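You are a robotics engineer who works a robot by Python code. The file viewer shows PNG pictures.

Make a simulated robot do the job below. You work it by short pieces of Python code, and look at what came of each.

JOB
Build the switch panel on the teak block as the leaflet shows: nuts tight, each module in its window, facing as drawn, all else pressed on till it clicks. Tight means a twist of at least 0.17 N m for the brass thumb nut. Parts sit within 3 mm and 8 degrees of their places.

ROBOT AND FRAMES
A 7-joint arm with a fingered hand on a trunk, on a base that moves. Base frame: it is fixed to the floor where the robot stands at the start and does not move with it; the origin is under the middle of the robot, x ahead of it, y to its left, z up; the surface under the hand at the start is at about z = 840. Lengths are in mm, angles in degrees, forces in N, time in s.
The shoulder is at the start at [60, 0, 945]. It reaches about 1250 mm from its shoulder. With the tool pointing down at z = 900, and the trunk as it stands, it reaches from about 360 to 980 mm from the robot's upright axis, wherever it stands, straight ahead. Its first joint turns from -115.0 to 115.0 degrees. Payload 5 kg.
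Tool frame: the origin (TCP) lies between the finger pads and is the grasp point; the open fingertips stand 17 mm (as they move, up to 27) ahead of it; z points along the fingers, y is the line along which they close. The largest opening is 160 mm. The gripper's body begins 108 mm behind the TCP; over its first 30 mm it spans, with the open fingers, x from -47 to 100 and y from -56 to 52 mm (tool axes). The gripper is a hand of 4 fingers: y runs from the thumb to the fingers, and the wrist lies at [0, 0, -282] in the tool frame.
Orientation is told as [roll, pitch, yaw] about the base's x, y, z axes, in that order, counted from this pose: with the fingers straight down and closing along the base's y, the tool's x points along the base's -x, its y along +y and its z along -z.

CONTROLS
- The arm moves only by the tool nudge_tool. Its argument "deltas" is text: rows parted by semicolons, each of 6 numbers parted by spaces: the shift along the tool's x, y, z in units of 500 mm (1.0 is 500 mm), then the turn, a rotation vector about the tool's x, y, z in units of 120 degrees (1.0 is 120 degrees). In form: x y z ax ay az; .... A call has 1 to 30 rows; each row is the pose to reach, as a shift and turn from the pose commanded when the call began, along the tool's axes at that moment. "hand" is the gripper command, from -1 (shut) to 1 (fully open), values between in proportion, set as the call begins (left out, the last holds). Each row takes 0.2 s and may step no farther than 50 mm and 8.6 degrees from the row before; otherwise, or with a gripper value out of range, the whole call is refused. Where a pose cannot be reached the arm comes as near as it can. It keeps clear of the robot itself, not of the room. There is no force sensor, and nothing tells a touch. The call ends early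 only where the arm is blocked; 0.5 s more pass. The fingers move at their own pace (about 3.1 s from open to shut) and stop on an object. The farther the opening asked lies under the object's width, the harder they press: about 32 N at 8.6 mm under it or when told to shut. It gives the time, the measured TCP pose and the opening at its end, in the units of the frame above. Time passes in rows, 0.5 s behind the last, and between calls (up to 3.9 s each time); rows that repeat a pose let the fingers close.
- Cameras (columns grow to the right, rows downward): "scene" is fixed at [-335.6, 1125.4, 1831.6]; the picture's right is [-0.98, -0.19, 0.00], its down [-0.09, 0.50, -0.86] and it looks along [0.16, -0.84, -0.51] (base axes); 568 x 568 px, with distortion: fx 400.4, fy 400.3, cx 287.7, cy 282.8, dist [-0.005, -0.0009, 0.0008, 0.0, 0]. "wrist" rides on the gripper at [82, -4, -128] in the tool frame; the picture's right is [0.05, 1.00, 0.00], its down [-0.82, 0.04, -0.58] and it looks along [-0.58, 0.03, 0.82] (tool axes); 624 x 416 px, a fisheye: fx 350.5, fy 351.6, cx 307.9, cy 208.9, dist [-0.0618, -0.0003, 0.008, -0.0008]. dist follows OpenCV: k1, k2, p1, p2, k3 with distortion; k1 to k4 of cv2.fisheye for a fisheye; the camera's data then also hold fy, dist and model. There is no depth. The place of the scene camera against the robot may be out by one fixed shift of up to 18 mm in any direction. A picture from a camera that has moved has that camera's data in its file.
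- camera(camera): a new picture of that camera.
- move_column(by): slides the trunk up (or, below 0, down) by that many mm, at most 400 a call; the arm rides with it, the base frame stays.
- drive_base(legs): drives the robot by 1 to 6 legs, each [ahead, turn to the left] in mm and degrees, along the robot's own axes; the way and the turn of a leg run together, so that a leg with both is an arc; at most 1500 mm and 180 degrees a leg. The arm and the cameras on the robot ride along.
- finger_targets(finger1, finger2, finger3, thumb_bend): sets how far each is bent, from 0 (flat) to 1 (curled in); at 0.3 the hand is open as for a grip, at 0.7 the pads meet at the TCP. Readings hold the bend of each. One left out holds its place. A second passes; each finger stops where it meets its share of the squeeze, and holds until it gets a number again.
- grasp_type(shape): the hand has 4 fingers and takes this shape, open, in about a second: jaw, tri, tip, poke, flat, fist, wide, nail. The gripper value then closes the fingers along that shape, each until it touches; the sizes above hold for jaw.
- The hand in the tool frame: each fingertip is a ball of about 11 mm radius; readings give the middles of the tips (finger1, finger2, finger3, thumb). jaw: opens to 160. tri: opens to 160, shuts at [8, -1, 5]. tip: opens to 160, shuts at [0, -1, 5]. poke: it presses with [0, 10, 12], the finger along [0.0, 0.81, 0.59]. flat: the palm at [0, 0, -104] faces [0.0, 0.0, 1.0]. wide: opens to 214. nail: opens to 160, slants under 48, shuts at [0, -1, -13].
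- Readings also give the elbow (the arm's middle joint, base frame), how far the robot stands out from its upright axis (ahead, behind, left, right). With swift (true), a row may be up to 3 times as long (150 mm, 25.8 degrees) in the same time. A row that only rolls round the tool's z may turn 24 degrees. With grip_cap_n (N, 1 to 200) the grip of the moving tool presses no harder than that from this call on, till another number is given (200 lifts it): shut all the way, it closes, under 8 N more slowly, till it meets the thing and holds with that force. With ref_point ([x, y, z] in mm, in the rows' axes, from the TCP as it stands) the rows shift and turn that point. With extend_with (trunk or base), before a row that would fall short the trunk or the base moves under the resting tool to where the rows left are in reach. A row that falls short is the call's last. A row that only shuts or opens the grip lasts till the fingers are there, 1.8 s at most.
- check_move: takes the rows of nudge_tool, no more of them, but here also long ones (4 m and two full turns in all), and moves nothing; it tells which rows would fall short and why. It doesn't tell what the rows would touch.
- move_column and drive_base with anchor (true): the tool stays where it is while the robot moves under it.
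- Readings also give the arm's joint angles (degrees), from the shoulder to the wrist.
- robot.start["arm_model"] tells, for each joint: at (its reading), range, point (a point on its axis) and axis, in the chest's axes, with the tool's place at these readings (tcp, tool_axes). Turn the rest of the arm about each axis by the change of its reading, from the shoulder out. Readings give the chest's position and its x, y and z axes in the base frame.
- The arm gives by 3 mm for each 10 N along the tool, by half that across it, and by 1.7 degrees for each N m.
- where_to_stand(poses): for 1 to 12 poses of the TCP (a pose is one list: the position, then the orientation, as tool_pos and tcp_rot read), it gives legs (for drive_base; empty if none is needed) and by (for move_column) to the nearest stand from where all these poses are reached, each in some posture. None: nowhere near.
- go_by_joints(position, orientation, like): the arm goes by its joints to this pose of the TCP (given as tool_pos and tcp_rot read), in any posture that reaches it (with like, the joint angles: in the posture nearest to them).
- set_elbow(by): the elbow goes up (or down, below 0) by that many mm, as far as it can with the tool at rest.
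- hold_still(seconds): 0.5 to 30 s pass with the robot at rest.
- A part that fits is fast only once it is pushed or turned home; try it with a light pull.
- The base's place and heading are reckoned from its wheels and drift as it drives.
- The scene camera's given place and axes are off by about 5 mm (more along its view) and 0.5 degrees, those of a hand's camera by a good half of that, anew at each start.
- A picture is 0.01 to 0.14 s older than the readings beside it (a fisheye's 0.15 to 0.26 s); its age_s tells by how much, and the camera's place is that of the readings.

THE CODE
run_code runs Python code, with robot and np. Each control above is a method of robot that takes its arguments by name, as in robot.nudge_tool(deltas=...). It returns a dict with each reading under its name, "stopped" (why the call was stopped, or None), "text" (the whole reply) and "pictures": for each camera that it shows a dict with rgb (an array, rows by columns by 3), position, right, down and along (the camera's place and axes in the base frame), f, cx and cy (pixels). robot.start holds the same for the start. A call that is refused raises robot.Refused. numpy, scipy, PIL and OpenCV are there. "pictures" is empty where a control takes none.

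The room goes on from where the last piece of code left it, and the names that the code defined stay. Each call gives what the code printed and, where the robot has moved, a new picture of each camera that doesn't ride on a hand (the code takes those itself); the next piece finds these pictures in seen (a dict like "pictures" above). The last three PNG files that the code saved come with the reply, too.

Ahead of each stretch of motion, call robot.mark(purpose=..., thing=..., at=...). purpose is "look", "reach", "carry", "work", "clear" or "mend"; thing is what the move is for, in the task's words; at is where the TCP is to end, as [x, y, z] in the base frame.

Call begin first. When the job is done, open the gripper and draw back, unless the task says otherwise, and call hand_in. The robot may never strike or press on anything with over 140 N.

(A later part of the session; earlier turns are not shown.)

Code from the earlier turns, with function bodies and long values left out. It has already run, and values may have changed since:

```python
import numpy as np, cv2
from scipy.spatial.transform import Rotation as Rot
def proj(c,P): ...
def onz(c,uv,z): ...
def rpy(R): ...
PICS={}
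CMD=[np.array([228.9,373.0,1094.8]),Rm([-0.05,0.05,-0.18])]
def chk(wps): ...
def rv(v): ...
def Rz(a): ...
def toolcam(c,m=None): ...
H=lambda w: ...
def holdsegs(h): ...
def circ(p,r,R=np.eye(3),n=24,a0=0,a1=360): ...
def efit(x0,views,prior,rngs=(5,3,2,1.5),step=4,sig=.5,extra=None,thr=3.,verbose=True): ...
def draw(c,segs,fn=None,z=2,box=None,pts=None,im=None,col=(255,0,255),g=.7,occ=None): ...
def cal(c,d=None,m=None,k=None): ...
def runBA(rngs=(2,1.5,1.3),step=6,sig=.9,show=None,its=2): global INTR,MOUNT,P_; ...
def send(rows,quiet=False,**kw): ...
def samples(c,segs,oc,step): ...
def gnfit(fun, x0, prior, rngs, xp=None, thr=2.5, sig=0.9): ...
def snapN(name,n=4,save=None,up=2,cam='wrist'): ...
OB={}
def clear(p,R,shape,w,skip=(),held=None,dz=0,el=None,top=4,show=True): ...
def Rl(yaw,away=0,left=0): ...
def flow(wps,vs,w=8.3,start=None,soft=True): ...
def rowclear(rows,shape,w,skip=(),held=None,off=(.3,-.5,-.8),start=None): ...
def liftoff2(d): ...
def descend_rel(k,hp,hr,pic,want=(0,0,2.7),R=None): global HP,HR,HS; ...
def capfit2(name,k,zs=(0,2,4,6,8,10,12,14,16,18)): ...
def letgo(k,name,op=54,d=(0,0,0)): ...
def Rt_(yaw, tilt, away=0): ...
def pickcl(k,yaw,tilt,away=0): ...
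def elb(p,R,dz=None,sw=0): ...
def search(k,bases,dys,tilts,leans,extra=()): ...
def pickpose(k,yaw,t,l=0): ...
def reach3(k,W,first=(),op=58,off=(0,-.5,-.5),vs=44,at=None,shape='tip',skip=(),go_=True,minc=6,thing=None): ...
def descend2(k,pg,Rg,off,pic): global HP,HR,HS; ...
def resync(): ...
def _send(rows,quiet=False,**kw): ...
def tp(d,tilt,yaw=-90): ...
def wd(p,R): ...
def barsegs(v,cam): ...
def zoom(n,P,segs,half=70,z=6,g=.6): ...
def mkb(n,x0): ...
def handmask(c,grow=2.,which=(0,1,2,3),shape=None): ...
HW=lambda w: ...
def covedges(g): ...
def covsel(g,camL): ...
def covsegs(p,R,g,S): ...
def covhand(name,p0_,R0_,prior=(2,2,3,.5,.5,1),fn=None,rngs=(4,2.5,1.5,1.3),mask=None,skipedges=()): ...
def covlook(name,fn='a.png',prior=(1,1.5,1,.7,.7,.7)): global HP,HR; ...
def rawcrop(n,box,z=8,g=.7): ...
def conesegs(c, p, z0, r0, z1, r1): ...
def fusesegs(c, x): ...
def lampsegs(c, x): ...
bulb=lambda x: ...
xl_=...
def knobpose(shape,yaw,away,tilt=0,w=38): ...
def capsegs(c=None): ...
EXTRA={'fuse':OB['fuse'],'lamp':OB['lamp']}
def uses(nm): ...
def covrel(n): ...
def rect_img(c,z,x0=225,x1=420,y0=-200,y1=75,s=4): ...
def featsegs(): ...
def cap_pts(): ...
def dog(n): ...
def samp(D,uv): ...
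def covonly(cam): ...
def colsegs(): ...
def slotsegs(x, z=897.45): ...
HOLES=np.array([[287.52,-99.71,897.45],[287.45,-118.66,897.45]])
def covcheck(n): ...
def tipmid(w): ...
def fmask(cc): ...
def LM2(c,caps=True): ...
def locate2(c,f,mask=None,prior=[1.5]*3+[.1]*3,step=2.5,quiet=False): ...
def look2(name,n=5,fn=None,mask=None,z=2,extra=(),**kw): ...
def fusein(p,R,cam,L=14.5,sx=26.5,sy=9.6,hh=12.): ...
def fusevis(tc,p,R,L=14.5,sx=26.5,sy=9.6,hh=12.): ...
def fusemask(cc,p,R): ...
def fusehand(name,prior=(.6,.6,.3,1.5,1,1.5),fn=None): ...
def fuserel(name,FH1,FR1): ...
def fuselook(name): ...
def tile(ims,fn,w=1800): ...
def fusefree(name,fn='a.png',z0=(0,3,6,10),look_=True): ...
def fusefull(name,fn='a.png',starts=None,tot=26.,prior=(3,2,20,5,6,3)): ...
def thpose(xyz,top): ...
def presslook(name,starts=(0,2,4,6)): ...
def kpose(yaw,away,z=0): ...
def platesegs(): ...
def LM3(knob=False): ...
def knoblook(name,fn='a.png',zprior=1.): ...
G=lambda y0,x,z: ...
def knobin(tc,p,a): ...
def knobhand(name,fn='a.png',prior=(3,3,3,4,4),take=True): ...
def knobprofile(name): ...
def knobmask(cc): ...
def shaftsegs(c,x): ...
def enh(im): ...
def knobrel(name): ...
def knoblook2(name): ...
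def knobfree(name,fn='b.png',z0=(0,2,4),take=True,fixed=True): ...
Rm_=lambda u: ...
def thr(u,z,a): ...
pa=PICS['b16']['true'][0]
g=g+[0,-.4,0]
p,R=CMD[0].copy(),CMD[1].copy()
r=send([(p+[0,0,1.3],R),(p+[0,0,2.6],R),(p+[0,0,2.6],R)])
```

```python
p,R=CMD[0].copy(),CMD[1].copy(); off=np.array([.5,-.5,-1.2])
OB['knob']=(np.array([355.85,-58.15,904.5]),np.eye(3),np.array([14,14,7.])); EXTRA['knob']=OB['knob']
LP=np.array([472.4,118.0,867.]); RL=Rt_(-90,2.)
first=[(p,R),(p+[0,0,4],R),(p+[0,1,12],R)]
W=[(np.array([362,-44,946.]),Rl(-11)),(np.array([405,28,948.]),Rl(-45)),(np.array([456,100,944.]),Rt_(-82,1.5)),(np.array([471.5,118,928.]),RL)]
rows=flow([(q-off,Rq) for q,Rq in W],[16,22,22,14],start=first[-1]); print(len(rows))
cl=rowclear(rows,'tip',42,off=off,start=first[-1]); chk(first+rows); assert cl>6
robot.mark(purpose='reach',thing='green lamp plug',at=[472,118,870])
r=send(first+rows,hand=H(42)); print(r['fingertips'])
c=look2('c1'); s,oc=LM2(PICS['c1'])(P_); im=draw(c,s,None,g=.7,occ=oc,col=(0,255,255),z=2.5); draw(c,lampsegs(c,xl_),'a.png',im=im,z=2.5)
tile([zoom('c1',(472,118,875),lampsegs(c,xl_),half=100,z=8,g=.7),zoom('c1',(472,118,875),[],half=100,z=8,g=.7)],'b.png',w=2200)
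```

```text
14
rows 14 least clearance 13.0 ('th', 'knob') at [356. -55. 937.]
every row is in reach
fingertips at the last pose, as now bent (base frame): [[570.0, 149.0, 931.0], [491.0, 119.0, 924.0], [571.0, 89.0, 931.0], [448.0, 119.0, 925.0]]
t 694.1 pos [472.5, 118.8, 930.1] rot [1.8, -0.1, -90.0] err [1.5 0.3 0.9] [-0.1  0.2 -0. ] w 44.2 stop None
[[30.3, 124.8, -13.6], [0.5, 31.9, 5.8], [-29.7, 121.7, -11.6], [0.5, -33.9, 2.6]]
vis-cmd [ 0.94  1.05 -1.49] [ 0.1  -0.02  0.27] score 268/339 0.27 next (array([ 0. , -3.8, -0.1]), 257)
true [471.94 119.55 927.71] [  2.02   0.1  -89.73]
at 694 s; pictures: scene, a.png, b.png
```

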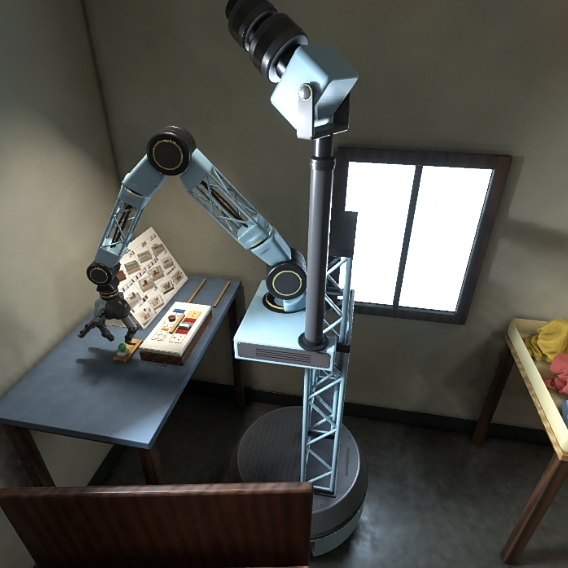

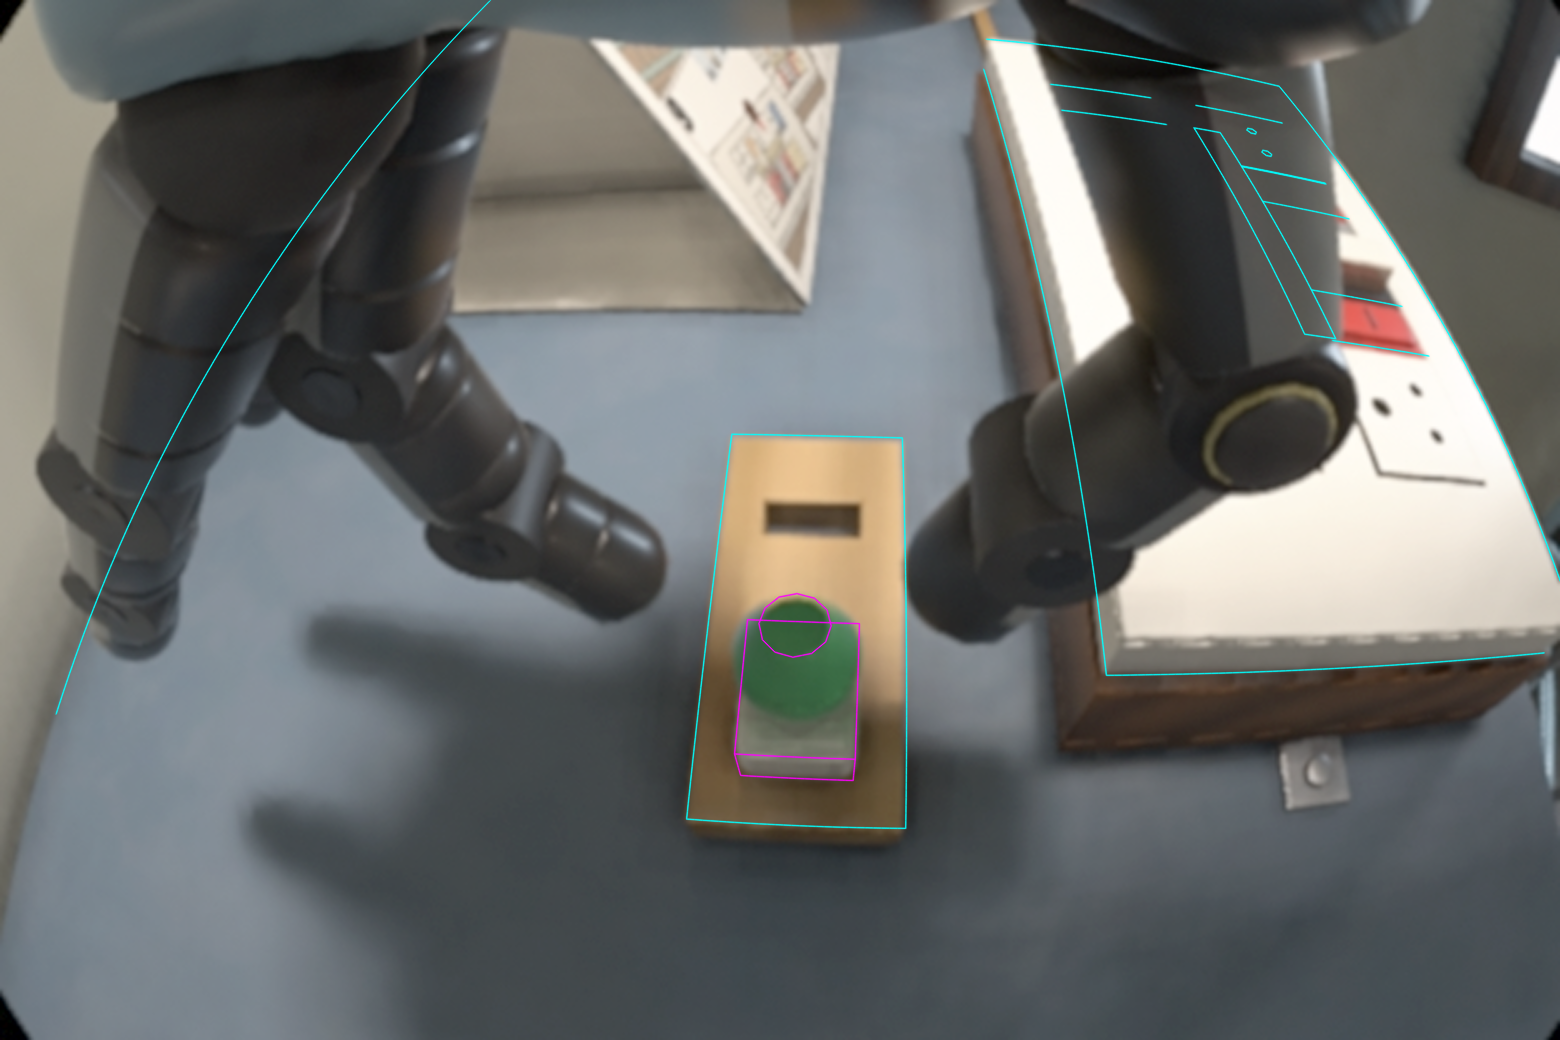

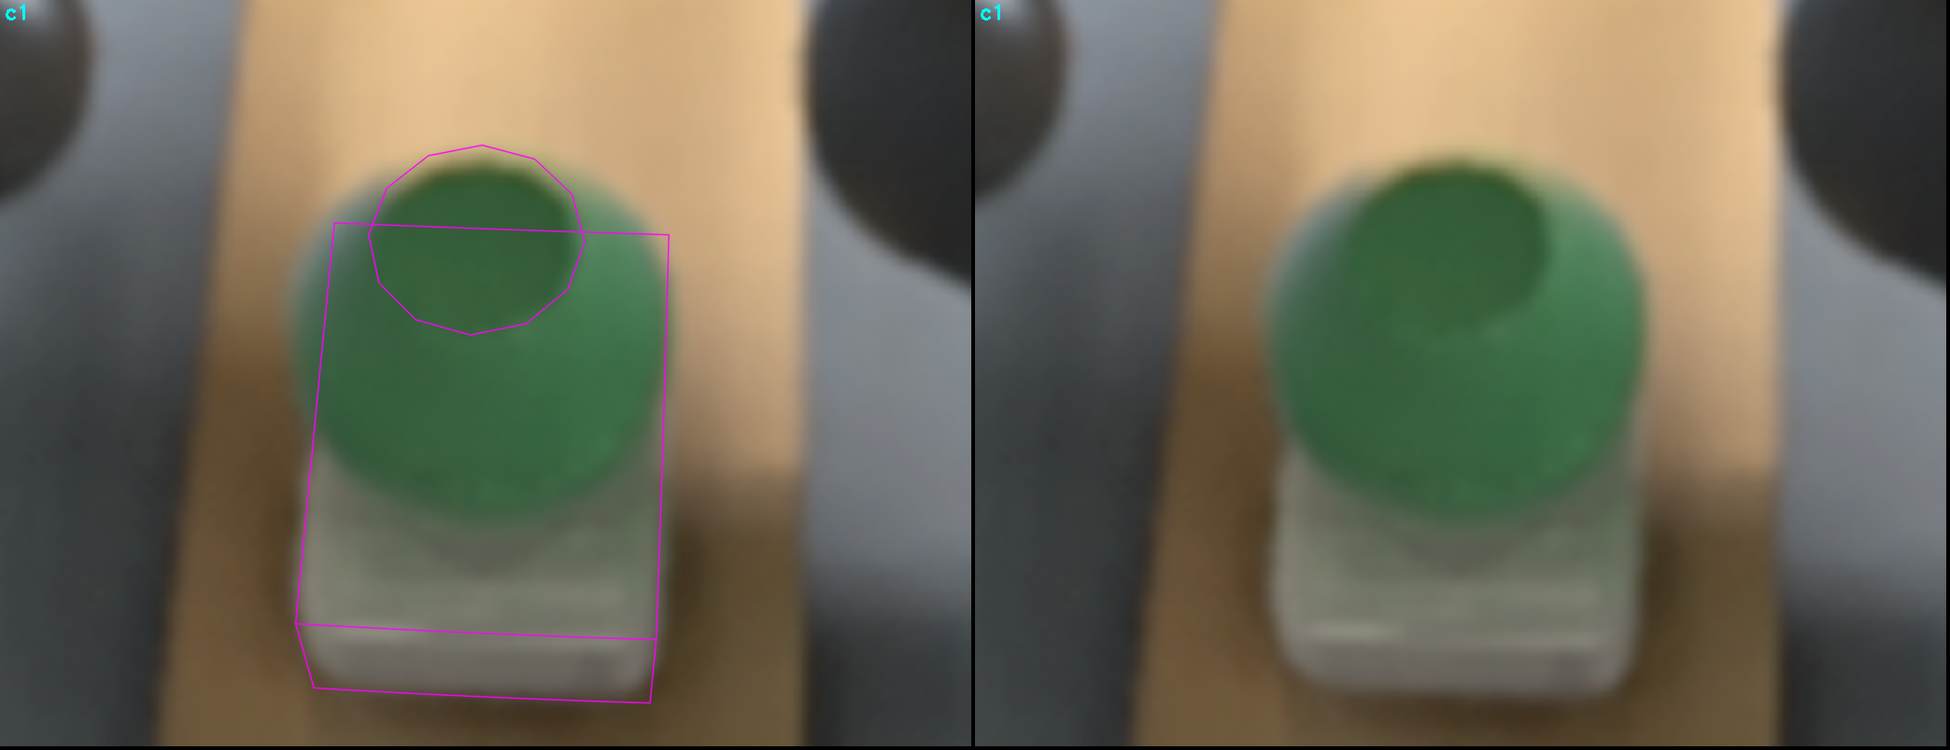

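```python
p,R=CMD[0].copy(),CMD[1].copy(); RL=Rt_(-90.2,1.); off=np.array([.5,.6,-1.9])
LP=np.array([472.15,118.3,868.]); GL=np.r_[LP[:2],872.6]-np.r_[(RL@[0,.5,5.5])[:2],0]
clear(GL,RL,'tip',42,skip=('lamp',),el=elb(GL,RL))
r=send(flow([(GL-off+[0,0,25],RL),(GL-off,RL)],[14,9])); print(r['fingertips'])
c=look2('c2'); pt,Rt=PICS['c2']['true']; print('tips',[np.round(pt+Rt@np.array(r['fingertips'][i]),1) for i in(1,3)])
s,oc=LM2(PICS['c2'])(P_); im=draw(c,s,None,g=.7,occ=oc,col=(0,255,255),z=2.5); draw(c,lampsegs(c,xl_),'a.png',im=im,z=2.5)
tile([zoom('c2',(472,118,875),lampsegs(c,xl_),half=120,z=6,g=.7),zoom('c2',(472,118,875),[],half=120,z=6,g=.7)],'b.png',w=2200)
```

```text
[472. 118. 873.] [  1.   0. -90.] f2/holder 3 th/holder 4 th/cover 9 th/block 15 el [ 233.   71. 1551.]
t 695.7 pos [471.0, 116.7, 875.0] rot [0.9, -0.1, -90.4] err [-0.1 -1.   0.5] [-0.1  0.1 -0.2] w 44.2 stop None
[[30.3, 124.8, -13.6], [0.5, 31.9, 5.8], [-29.7, 121.7, -11.6], [0.5, -33.9, 2.6]]
frames off [3.5 1.  3.7 1.  0.2]
vis-cmd [-0.75 -0.42  0.17] [-0.07 -0.09 -0.15] score 242/319 0.26 next (array([-0. ,  1.9, -0.2]), 219)
true [470.3  117.28 874.67] [  1.09  -0.07 -90.35]
tips [array([502.3, 117.6, 869.5]), array([436.5, 118. , 871.4])]
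at 696 s; pictures: scene, a.png, b.png
```

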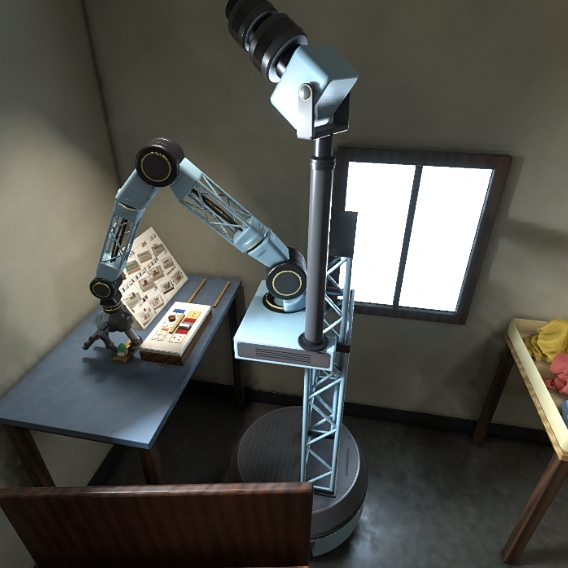

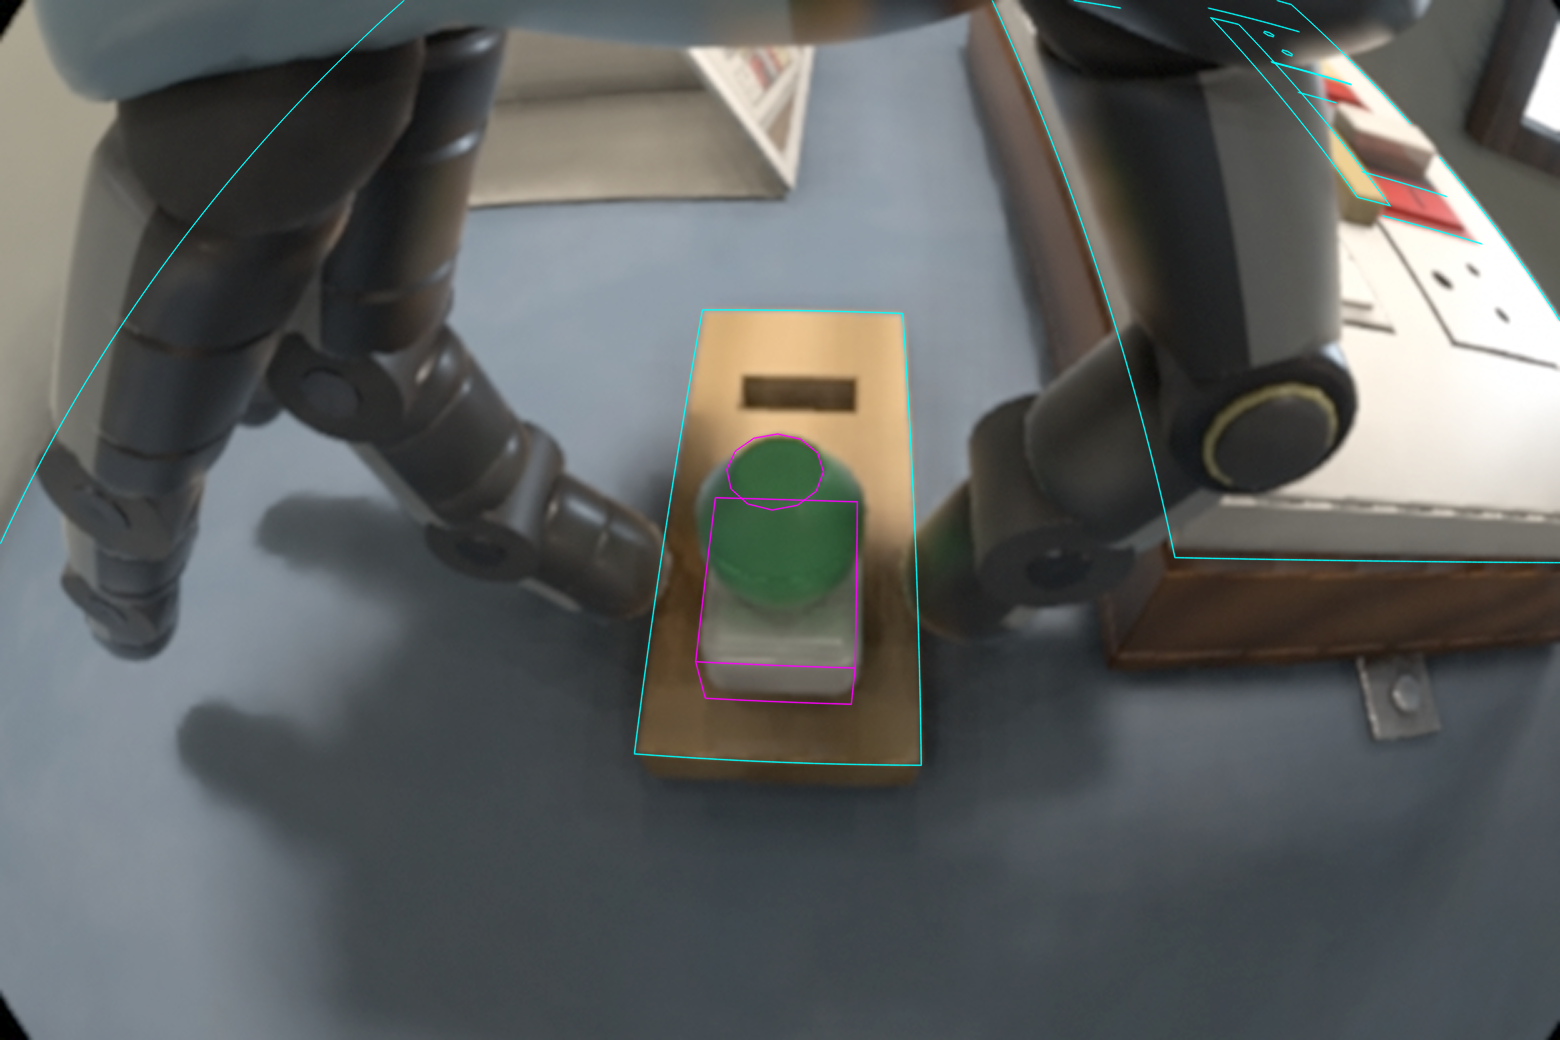

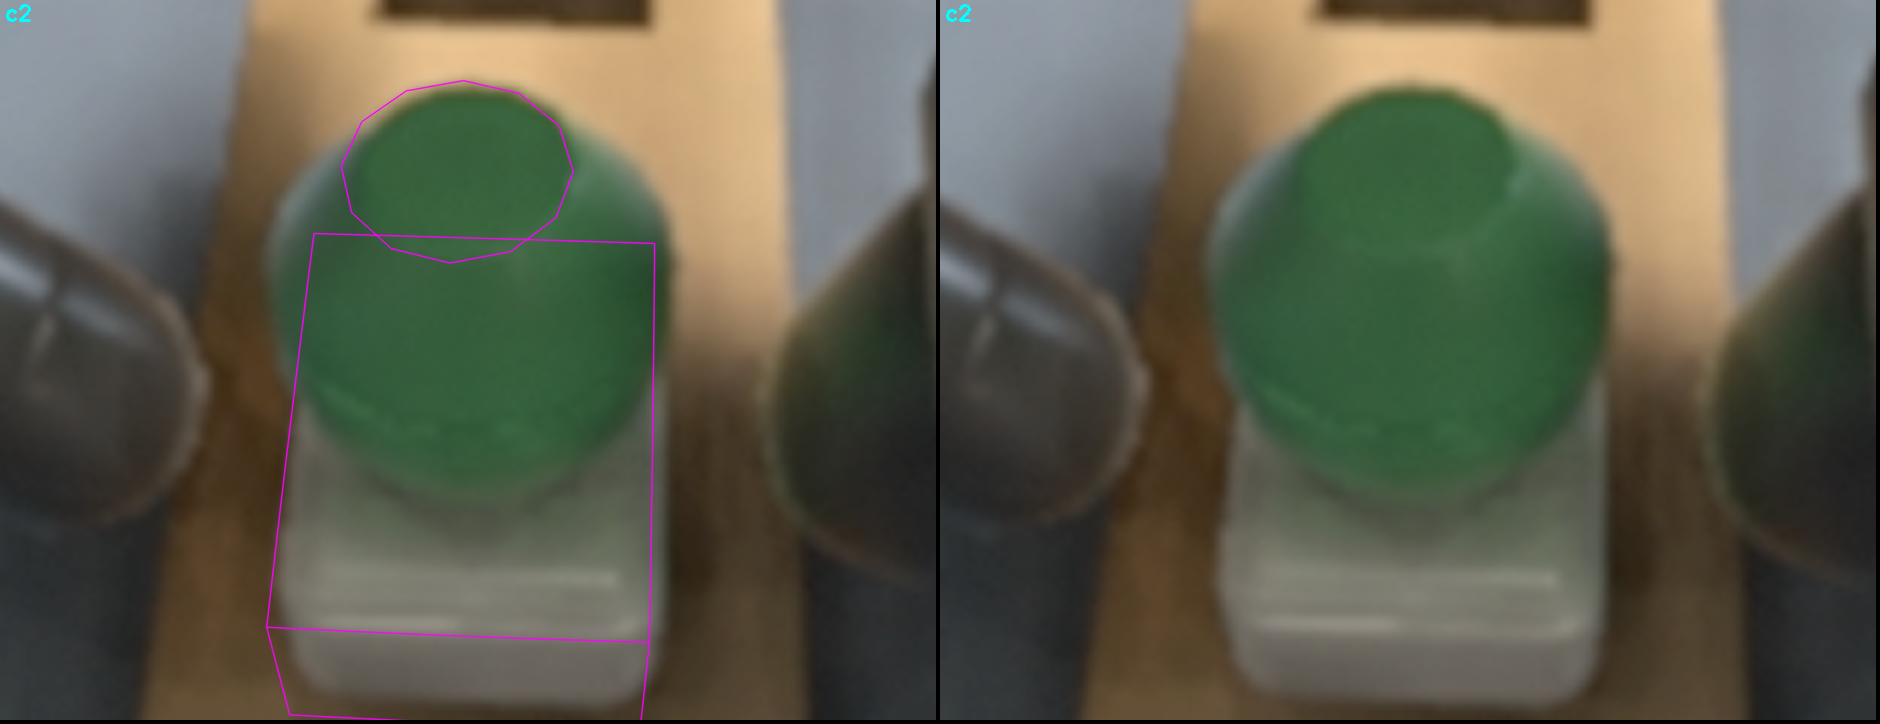

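```python
p,R=CMD[0].copy(),CMD[1].copy(); g=p+[.9,1.0,-2.7]
r=send([(p*.3+g*.7,R),(g,R)])
c=look2('c3'); print(r['fingertips'])
robot.mark(purpose='carry',thing='green lamp plug',at=[287,-109,918])
r=send([(g,R),(g,R)]+[(g+[0,0,z],R) for z in(2,7,15,26,38,46,48)],hand=H(18),grip_cap_n=12); print(r['fingertips'])
EXTRA.pop('lamp'); OB.pop('lamp')
cc=snapN('c4',8); cc['shape']='tip'
tile([draw(toolcam(PICS[n]),[],None,z=6,g=.7,box=(470,320,780,660)) for n in('c3','c4')],'a.png',w=2200)
```

```text
t 696.5 pos [471.9, 118.4, 872.0] rot [1.0, -0.1, -90.4] err [-0.1 -0.3  0.2] [-0.1  0.  -0.2] w 44.2 stop None
frames off [10.1  1.9  0.6  0.4  5.8]
vis-cmd [-1.59  0.11  0.12] [-0.01 -0.25 -0.14] score 224/290 0.27 next (array([0.1, 1.7, 0. ]), 212)
true [470.36 118.81 871.92] [  1.25  -0.01 -90.34]
[[30.3, 124.8, -13.6], [0.5, 31.9, 5.8], [-29.7, 121.7, -11.6], [0.5, -33.9, 2.6]]
t 699.4 pos [471.9, 118.7, 920.5] rot [1.0, -0.1, -90.4] err [-0.1 -0.   0.7] [-0.1  0.  -0.2] w 25.6 stop None
[[29.2, 94.9, 5.0], [-0.7, 21.2, 5.8], [-29.6, 94.6, 3.9], [-0.4, -24.6, 3.9]]
frames off [3.9 4.2 1.  0.9 4.9 0.9 0.8 3.2]
at 699 s; pictures: scene, a.png
```

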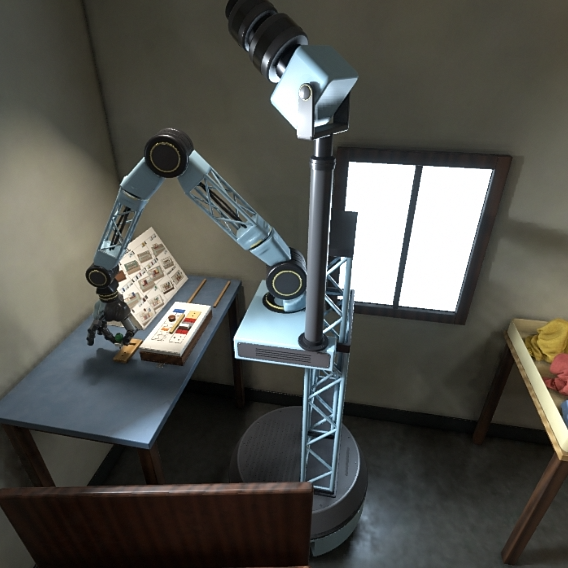

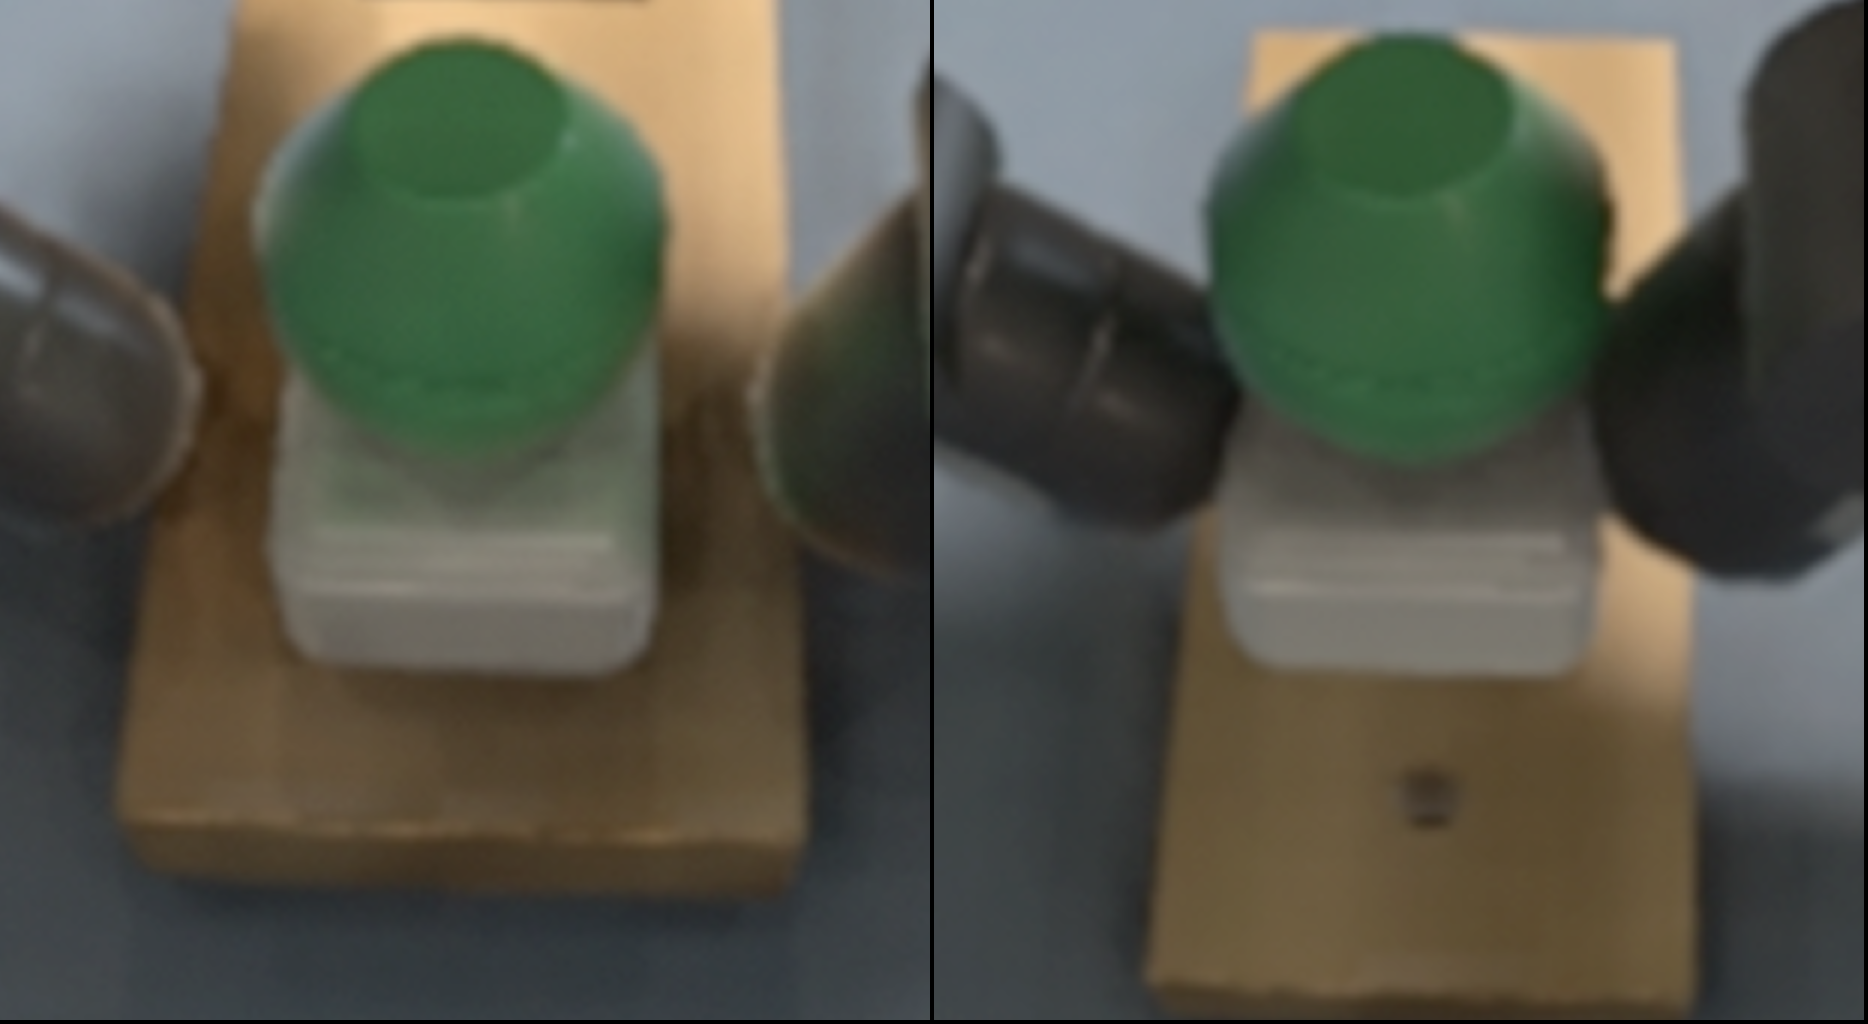

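```python
def LMH(P):
    return holdsegs(P['hold']),None
def lampmask(cc,p,R):
    tc=toolcam(cc); m=handmask(cc).astype(np.uint8)
    for Q in (np.array([p+R@[a*15.5,b*19.5,z] for a in(-1,1) for b in(-1,1) for z in(-1,17)]),np.array([q[0] for z,r_ in((16,9),(31,15.5),(46.5,8.5)) for q in circ(p+R@[0,0,z],r_,R)])):
        cv2.fillConvexPoly(m,cv2.convexHull(proj(tc,Q).round().astype(np.int32)),1)
    return m>0
hc=np.array(P_['hold'][:2]); LW=np.array([hc[0],hc[1]+30,853.])
pt,Rt=PICS['c3']['true']; LH=Rt.T@(LW-pt); LRt=Rt.T@Rz(P_['hold'][3])
for n in('c3','c4'):
    cc=PICS[n]; c=locate2(cc,LMH,mask=lampmask(cc,LH,LRt),step=1.5); print(n,cc['true'][0],rpy(cc['true'][1]))
cc=PICS['c4']; cc['mask']=handmask(cc); c=cal(cc)
x,sd=efit([472,127.8,2.4],[lambda x:(c,circ([x[0],x[1],852],x[2],n=12))],[2,2,1],rngs=(3,2,1.5),step=.7,thr=1); print('hole',x,'holder centre',hc)
x,sd=efit([472,58.3,27,11],[lambda x:(cal(PICS['c3']),slotsegs(x,852))],[2,2,2,2],rngs=(3,2,1.5),step=1,thr=1); print('slot',x)
pt,Rt=PICS['c3']['true']; LH=Rt.T@(LW-pt); LRt=Rt.T@Rz(P_['hold'][3]); print(LH)
def lampfeat(c,p,R,g):
    rt,zt,re,ze,hx,zs,yb=g; cam=R.T@(c['position']-p); cl={'position':cam}
    s=circ([0,0,zt],rt,n=16)+conesegs(cl,np.zeros(3),ze,re,zt,rt)+circ([0,0,ze],re,n=3,a0=-15,a1=25)+circ([0,0,ze],re,n=3,a0=155,a1=195)
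    s+=[(np.array([sg*hx,2,zs]),np.array([sg*hx,14,zs])) for sg in(-1,1)]+[(np.array([-9,yb,1.5]),np.array([9,yb,1.5]))]
    return [(p+R@a,p+R@b) for a,b in s]
tc=toolcam(PICS['c3']); PICS['c3']['mask']=handmask(PICS['c3'],grow=0); tc=toolcam(PICS['c3'])
g0=np.array([6.9,45,13.5,31,14,13,17.5]); 
x,sd=efit(np.r_[g0,0,0,0],[lambda x:(tc,lampfeat(tc,LH+LRt@[x[7],x[8],0],LRt@Rz(x[9]),x[:7]))],[1,2,1,2,1,.01,2,1,.01,2],rngs=(3,2,1.5),step=.8,thr=1.); print(x,sd)
LG=x[:7]; draw(tc,lampfeat(tc,LH+LRt@[x[7],x[8],0],LRt@Rz(x[9]),LG),'a.png',z=8,box=(470,320,780,620)); LX=x
```

```text
vis-cmd [-1.41  0.5   0.7 ] [-0.    0.02 -0.13] score 158/192 0.26 next (array([-0. ,  1.2,  0.5]), 157)
c3 [470.55 119.2  872.5 ] [  0.98  -0.   -90.33]
vis-cmd [-0.24  1.12 -1.23] [-0.05 -0.03 -0.15] score 104/121 0.21 next (array([-0. , -3.1,  1. ]), 87)
c4 [471.71 119.83 918.57] [  1.03  -0.05 -90.35]
n,med|r| [(24, 0.3)]
hole [471.87 127.91   3.21] holder centre [471.95  88.28]
n,med|r| [(68, 0.13)]
slot [471.95  57.9   27.49  11.12]
[-0.91  1.07 19.52]
n,med|r| [(109, 0.15)]
[ 6.87 45.94 14.15 32.17 14.15 13.   17.38  0.06 -0.   -0.42] [0.05 0.08 0.07 0.26 0.05 0.01 0.06 0.04 0.01 0.37]
at 699 s; pictures: a.png
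```

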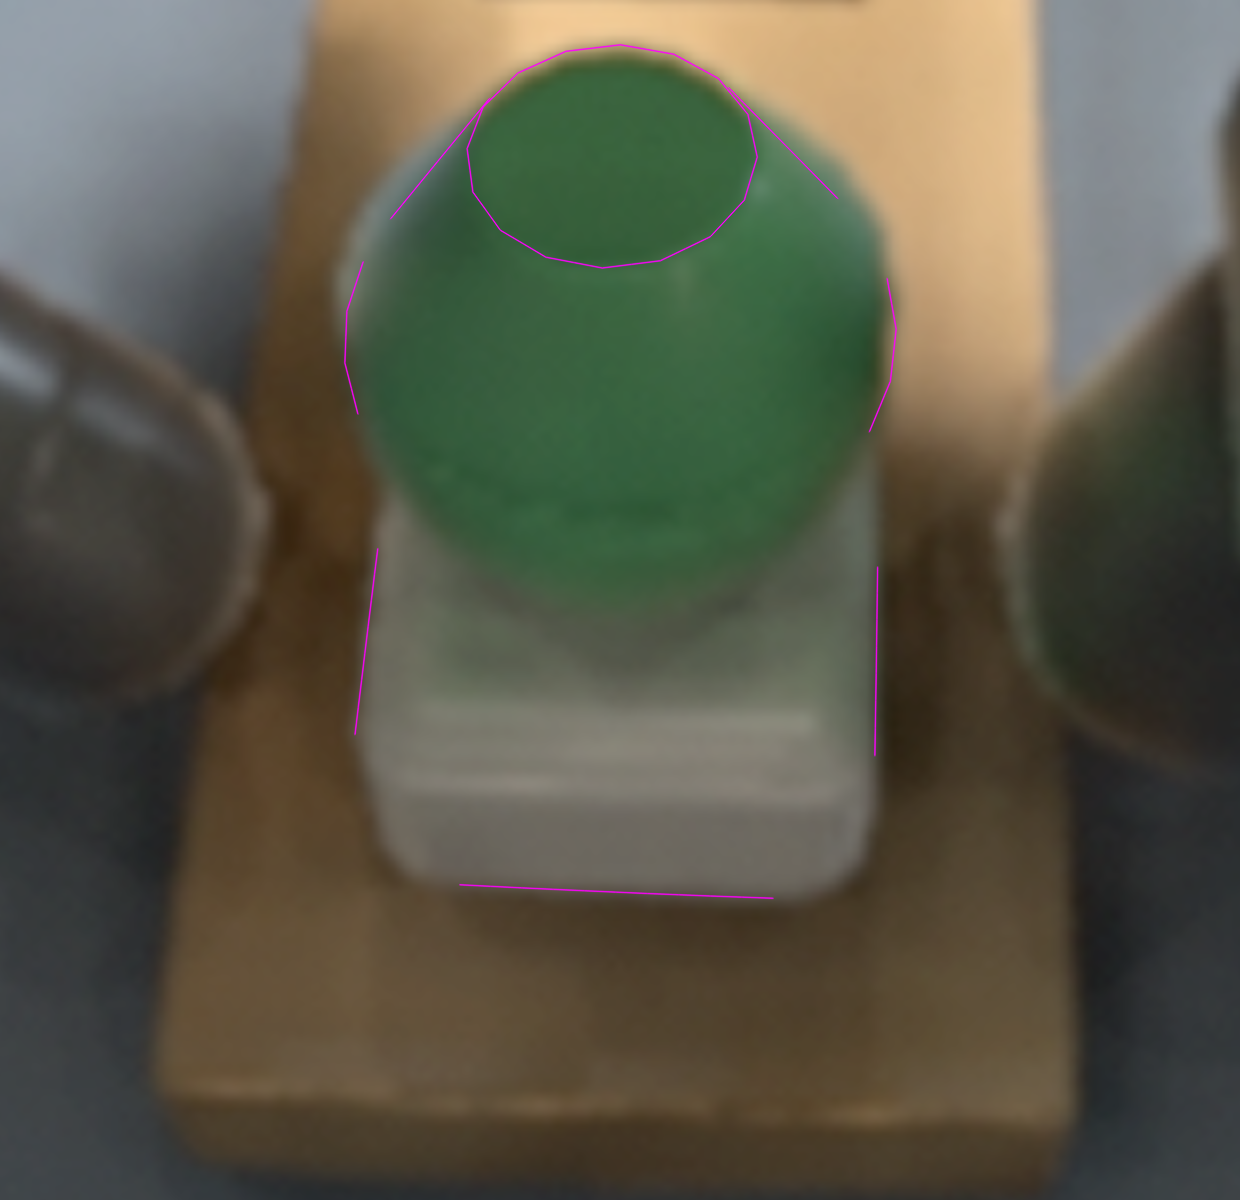

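```python
tc=toolcam(PICS['c3']); L0=LH+LRt@[LX[7],0,0]; LR0=LRt@Rz(LX[9]*.5)
segs=lampfeat(tc,L0,LRt@Rz(LX[9]),LG); segs=segs[:16]+segs[18:]
P,T=samples(tc,segs,None,.6); e,nn,ok=search(tc,P,T,1.5,1.); P=P[ok];T=T[ok];e=e[ok]
dirs=np.array([onz(tc,e[i:i+1],P[i,2])[0] for i in range(len(P))]); LPt=(dirs-L0)@LR0; LTt=T@LR0; print(len(LPt))
LFIX=np.array([0,.3,0])   # lamp-frame shift of the true centre against the template origin
def lamphand(name,fn='b.png',x0=None):
    cc=PICS[name]; cc['mask']=handmask(cc,grow=-1); cal(cc); tc=toolcam(cc); piv=np.array([0,0,14.])
    f=lambda x:(tc,L0+x[:3]+(piv+(LPt-piv)@rv(x[3:]).T)@LR0.T,LTt@rv(x[3:]).T@LR0.T)
    o=gnfit(f,np.array([0,-1.,0,0,0,0]) if x0 is None else x0,[.6,2,.6,2,2,2],(3,2,1.5,1.3),thr=1.,sig=.5); x=o[0]; print('lamp shift',x,'sd',o[1],'score %.0f/%d'%o[2:4])
    R=LR0@rv(x[3:]); p=L0+x[:3]+LR0@piv-R@piv
    if fn: draw(tc,lampfeat(tc,p,R,LG),fn,z=7,box=(470,320,780,640))
    return p+R@LFIX,R
LHp,LHR=lamphand('c4'); print(LHp)
SOCK=HOLES.mean(0); PIN=14.
RP=Rz(-.3)@LHR.T; print(rpy(RP))
hov=SOCK+[0,0,PIN+14]-RP@LHp; print(hov)
LS=np.array([np.r_[LHp+LHR@[a,b,8],9.] for a in(-5,5) for b in(-9,0,9)]+[np.r_[LHp+LHR@[0,b,-11],3.] for b in(-9.5,9.5)]+[np.r_[LHp+LHR@[0,0,32],14.]])
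off=np.array([.5,-.5,-1.7]); R=CMD[1].copy()
W=[(np.array([462,110,950.]),R),(np.array([420,70,960.]),R),(np.array([312,-78,960.]),RP),(hov+[3,4,6],RP),(hov,RP)]
rows=flow([(q-off,Rq) for q,Rq in W],[22,30,34,22,12]); cl=rowclear(rows,'tipc',27,held=LS,off=off); chk(rows); assert cl>7
r=send(rows); print(r['fingertips'],r['joint angles'])
def lamplook(name):
    global LHp,LHR
    cc=snapN(name,8); cc['shape']='tip'; LHp,LHR=lamphand(name); c=locate2(cc,LM2(cc),mask=lampmask(cc,LHp,LHR)); pt,Rt=cc['true']; R=Rt@LHR; b=pt+Rt@LHp
    d=b+R@[0,0,-PIN]-SOCK; a=np.degrees(Rot.from_matrix(R@Rz(-.25).T).as_rotvec()); print('pin tips - holes',d,'angles',a,'base bottom %.2f'%b[2])
    s,oc=LM2(cc)(P_); draw(c,s,'a.png',g=.8,occ=oc,col=(0,255,255),z=2.5); return d,a
d,a=lamplook('c5')
```

```text
121
lamp shift [ 0.34 -0.83 -0.36  0.74  0.18 -0.2 ] sd [0.16 0.11 0.29 0.21 0.24 0.59] score 77/95
[-0.09  0.26 19.15]
[  1.16  -0.74 -90.26]
[ 286.84 -108.84  944.59]
rows 14 least clearance 14.0 ('held', 'i_yel') at [ 287. -109.  945.]
every row is in reach
fingertips at the last pose, as now bent (base frame): [[381.0, -79.0, 943.0], [307.0, -108.0, 941.0], [381.0, -139.0, 945.0], [261.0, -108.0, 942.0]]
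t 702.7 pos [285.7, -108.7, 946.5] rot [1.1, -0.9, -90.3] err [-0.6 -0.4  0.2] [-0.2  0.1 -0. ] w 25.5 stop None
[[29.2, 94.9, 5.0], [-0.7, 21.2, 5.8], [-29.6, 94.6, 3.9], [-0.4, -24.6, 3.9]] [12.5, 20.1, -2.4, 140.6, 0.7, 18.1, -15.3]
frames off [0.5 4.  6.9 0.4 8.9 3.8 6.  1.2]
lamp shift [ 0.42 -0.7  -0.68  0.44  0.04  0.41] sd [0.15 0.11 0.28 0.2  0.24 0.59] score 77/91
vis-cmd [-0.37 -0.23 -1.92] [-0.17 -0.01  0.05] score 198/250 0.23 next (array([ 0. , -1.5, -0.1]), 172)
pin tips - holes [-0.67  0.11 14.1 ] angles [-0.47 -0.15  0.61] base bottom 925.55
at 703 s; pictures: scene, b.png, a.png
```

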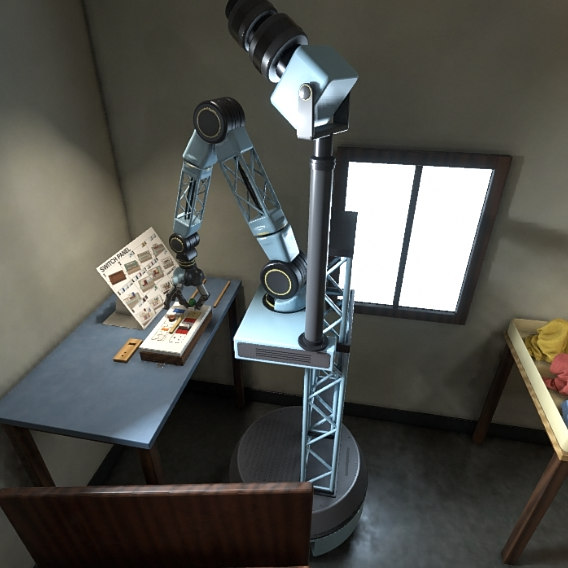

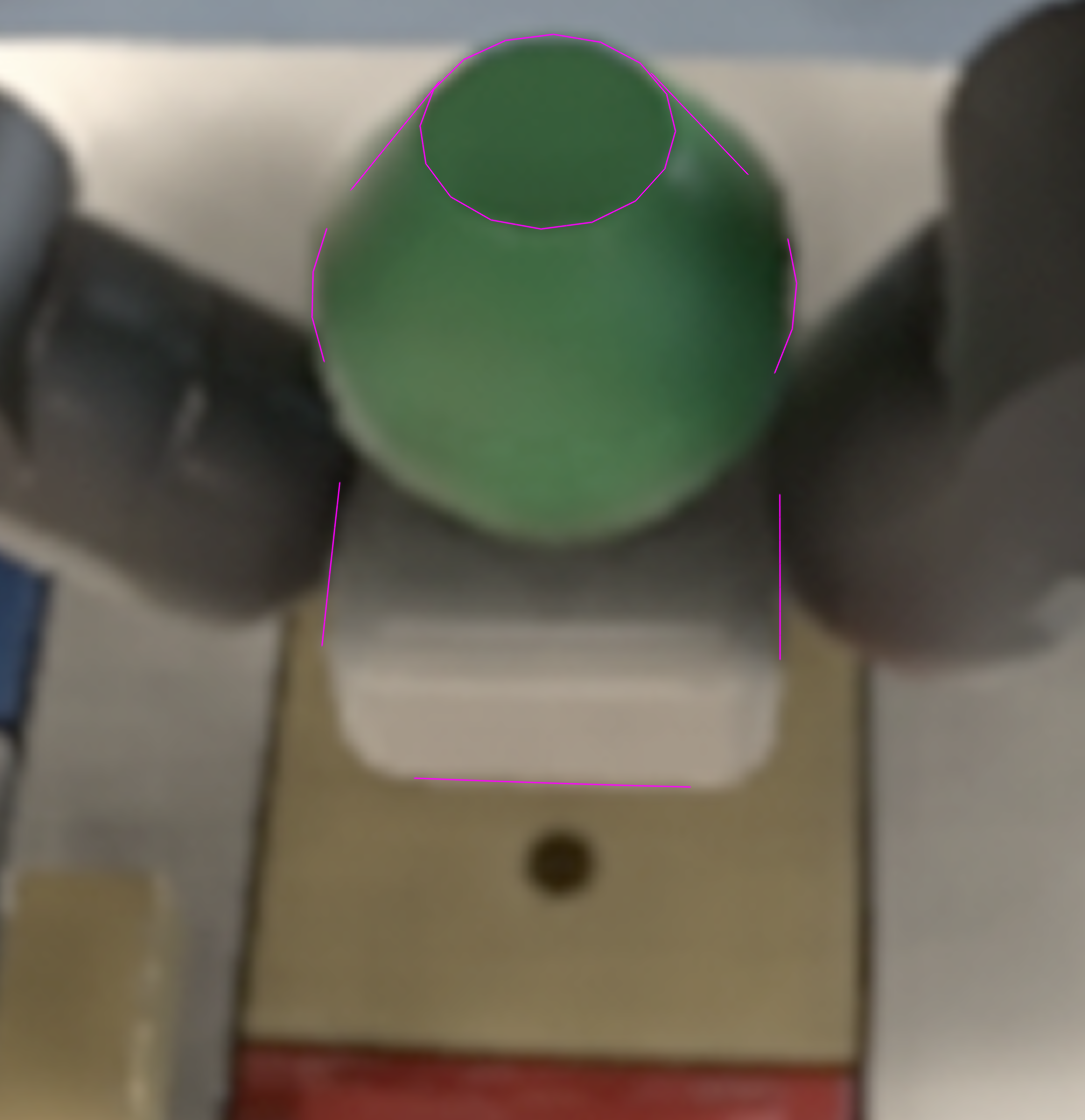

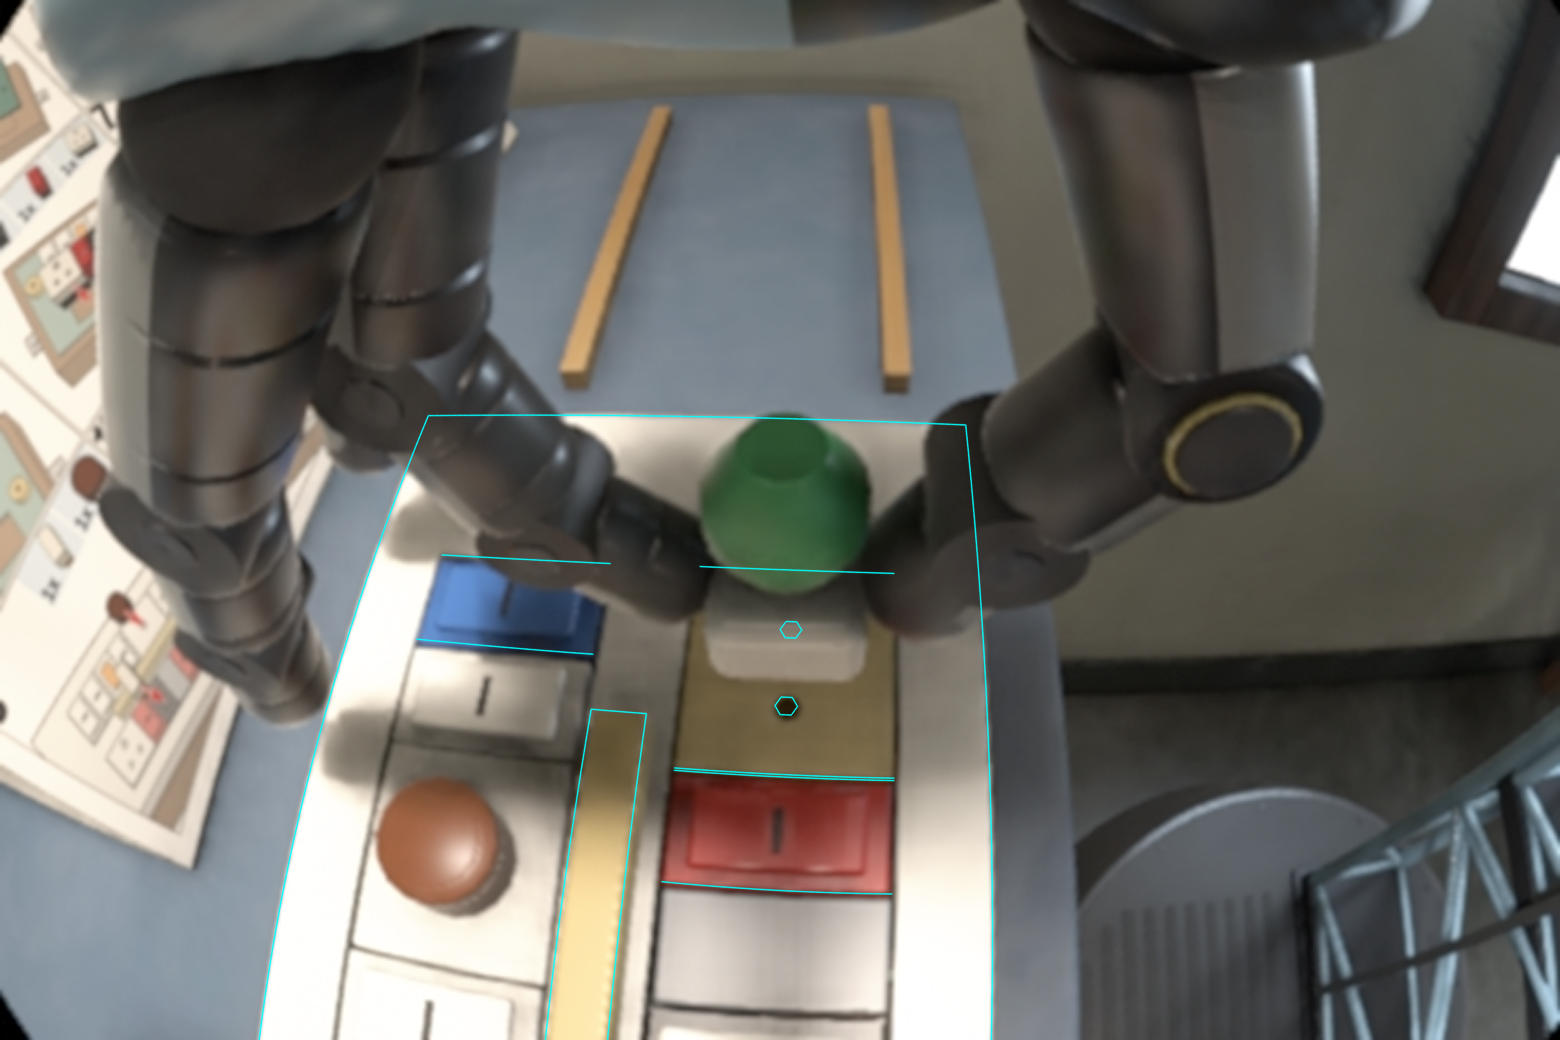

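```python
LFIX=np.array([0,.05,.8])
p,R=CMD[0].copy(),CMD[1].copy(); Rn=rv([.4,.1,-.2])@R; tipT=LHp+LHR@[0,0,-PIN]
g=p+R@tipT-Rn@tipT+[.6,.15,-12.4]
r=send(flow([(g,Rn)],5.))
d,a=lamplook('c6')
```

```text
t 703.9 pos [286.8, -109.4, 934.0] rot [0.9, -0.5, -90.3] err [-0.2 -1.   0.1] [-0.2  0.2  0.2] w 25.5 stop None
frames off [2.9 1.8 0.8 2.7 0.9 6.  1.2 3. ]
lamp shift [ 0.21 -0.87 -0.31  0.67  0.3   0.26] sd [0.15 0.11 0.28 0.2  0.24 0.59] score 77/95
vis-cmd [-1.23 -0.48 -1.25] [-0.12  0.05  0.19] score 201/254 0.26 next (array([-0. , -1.5, -0.1]), 151)
pin tips - holes [-1.25 -0.31  2.79] angles [0.21 0.27 0.41] base bottom 914.24
at 704 s; pictures: scene, b.png, a.png
```

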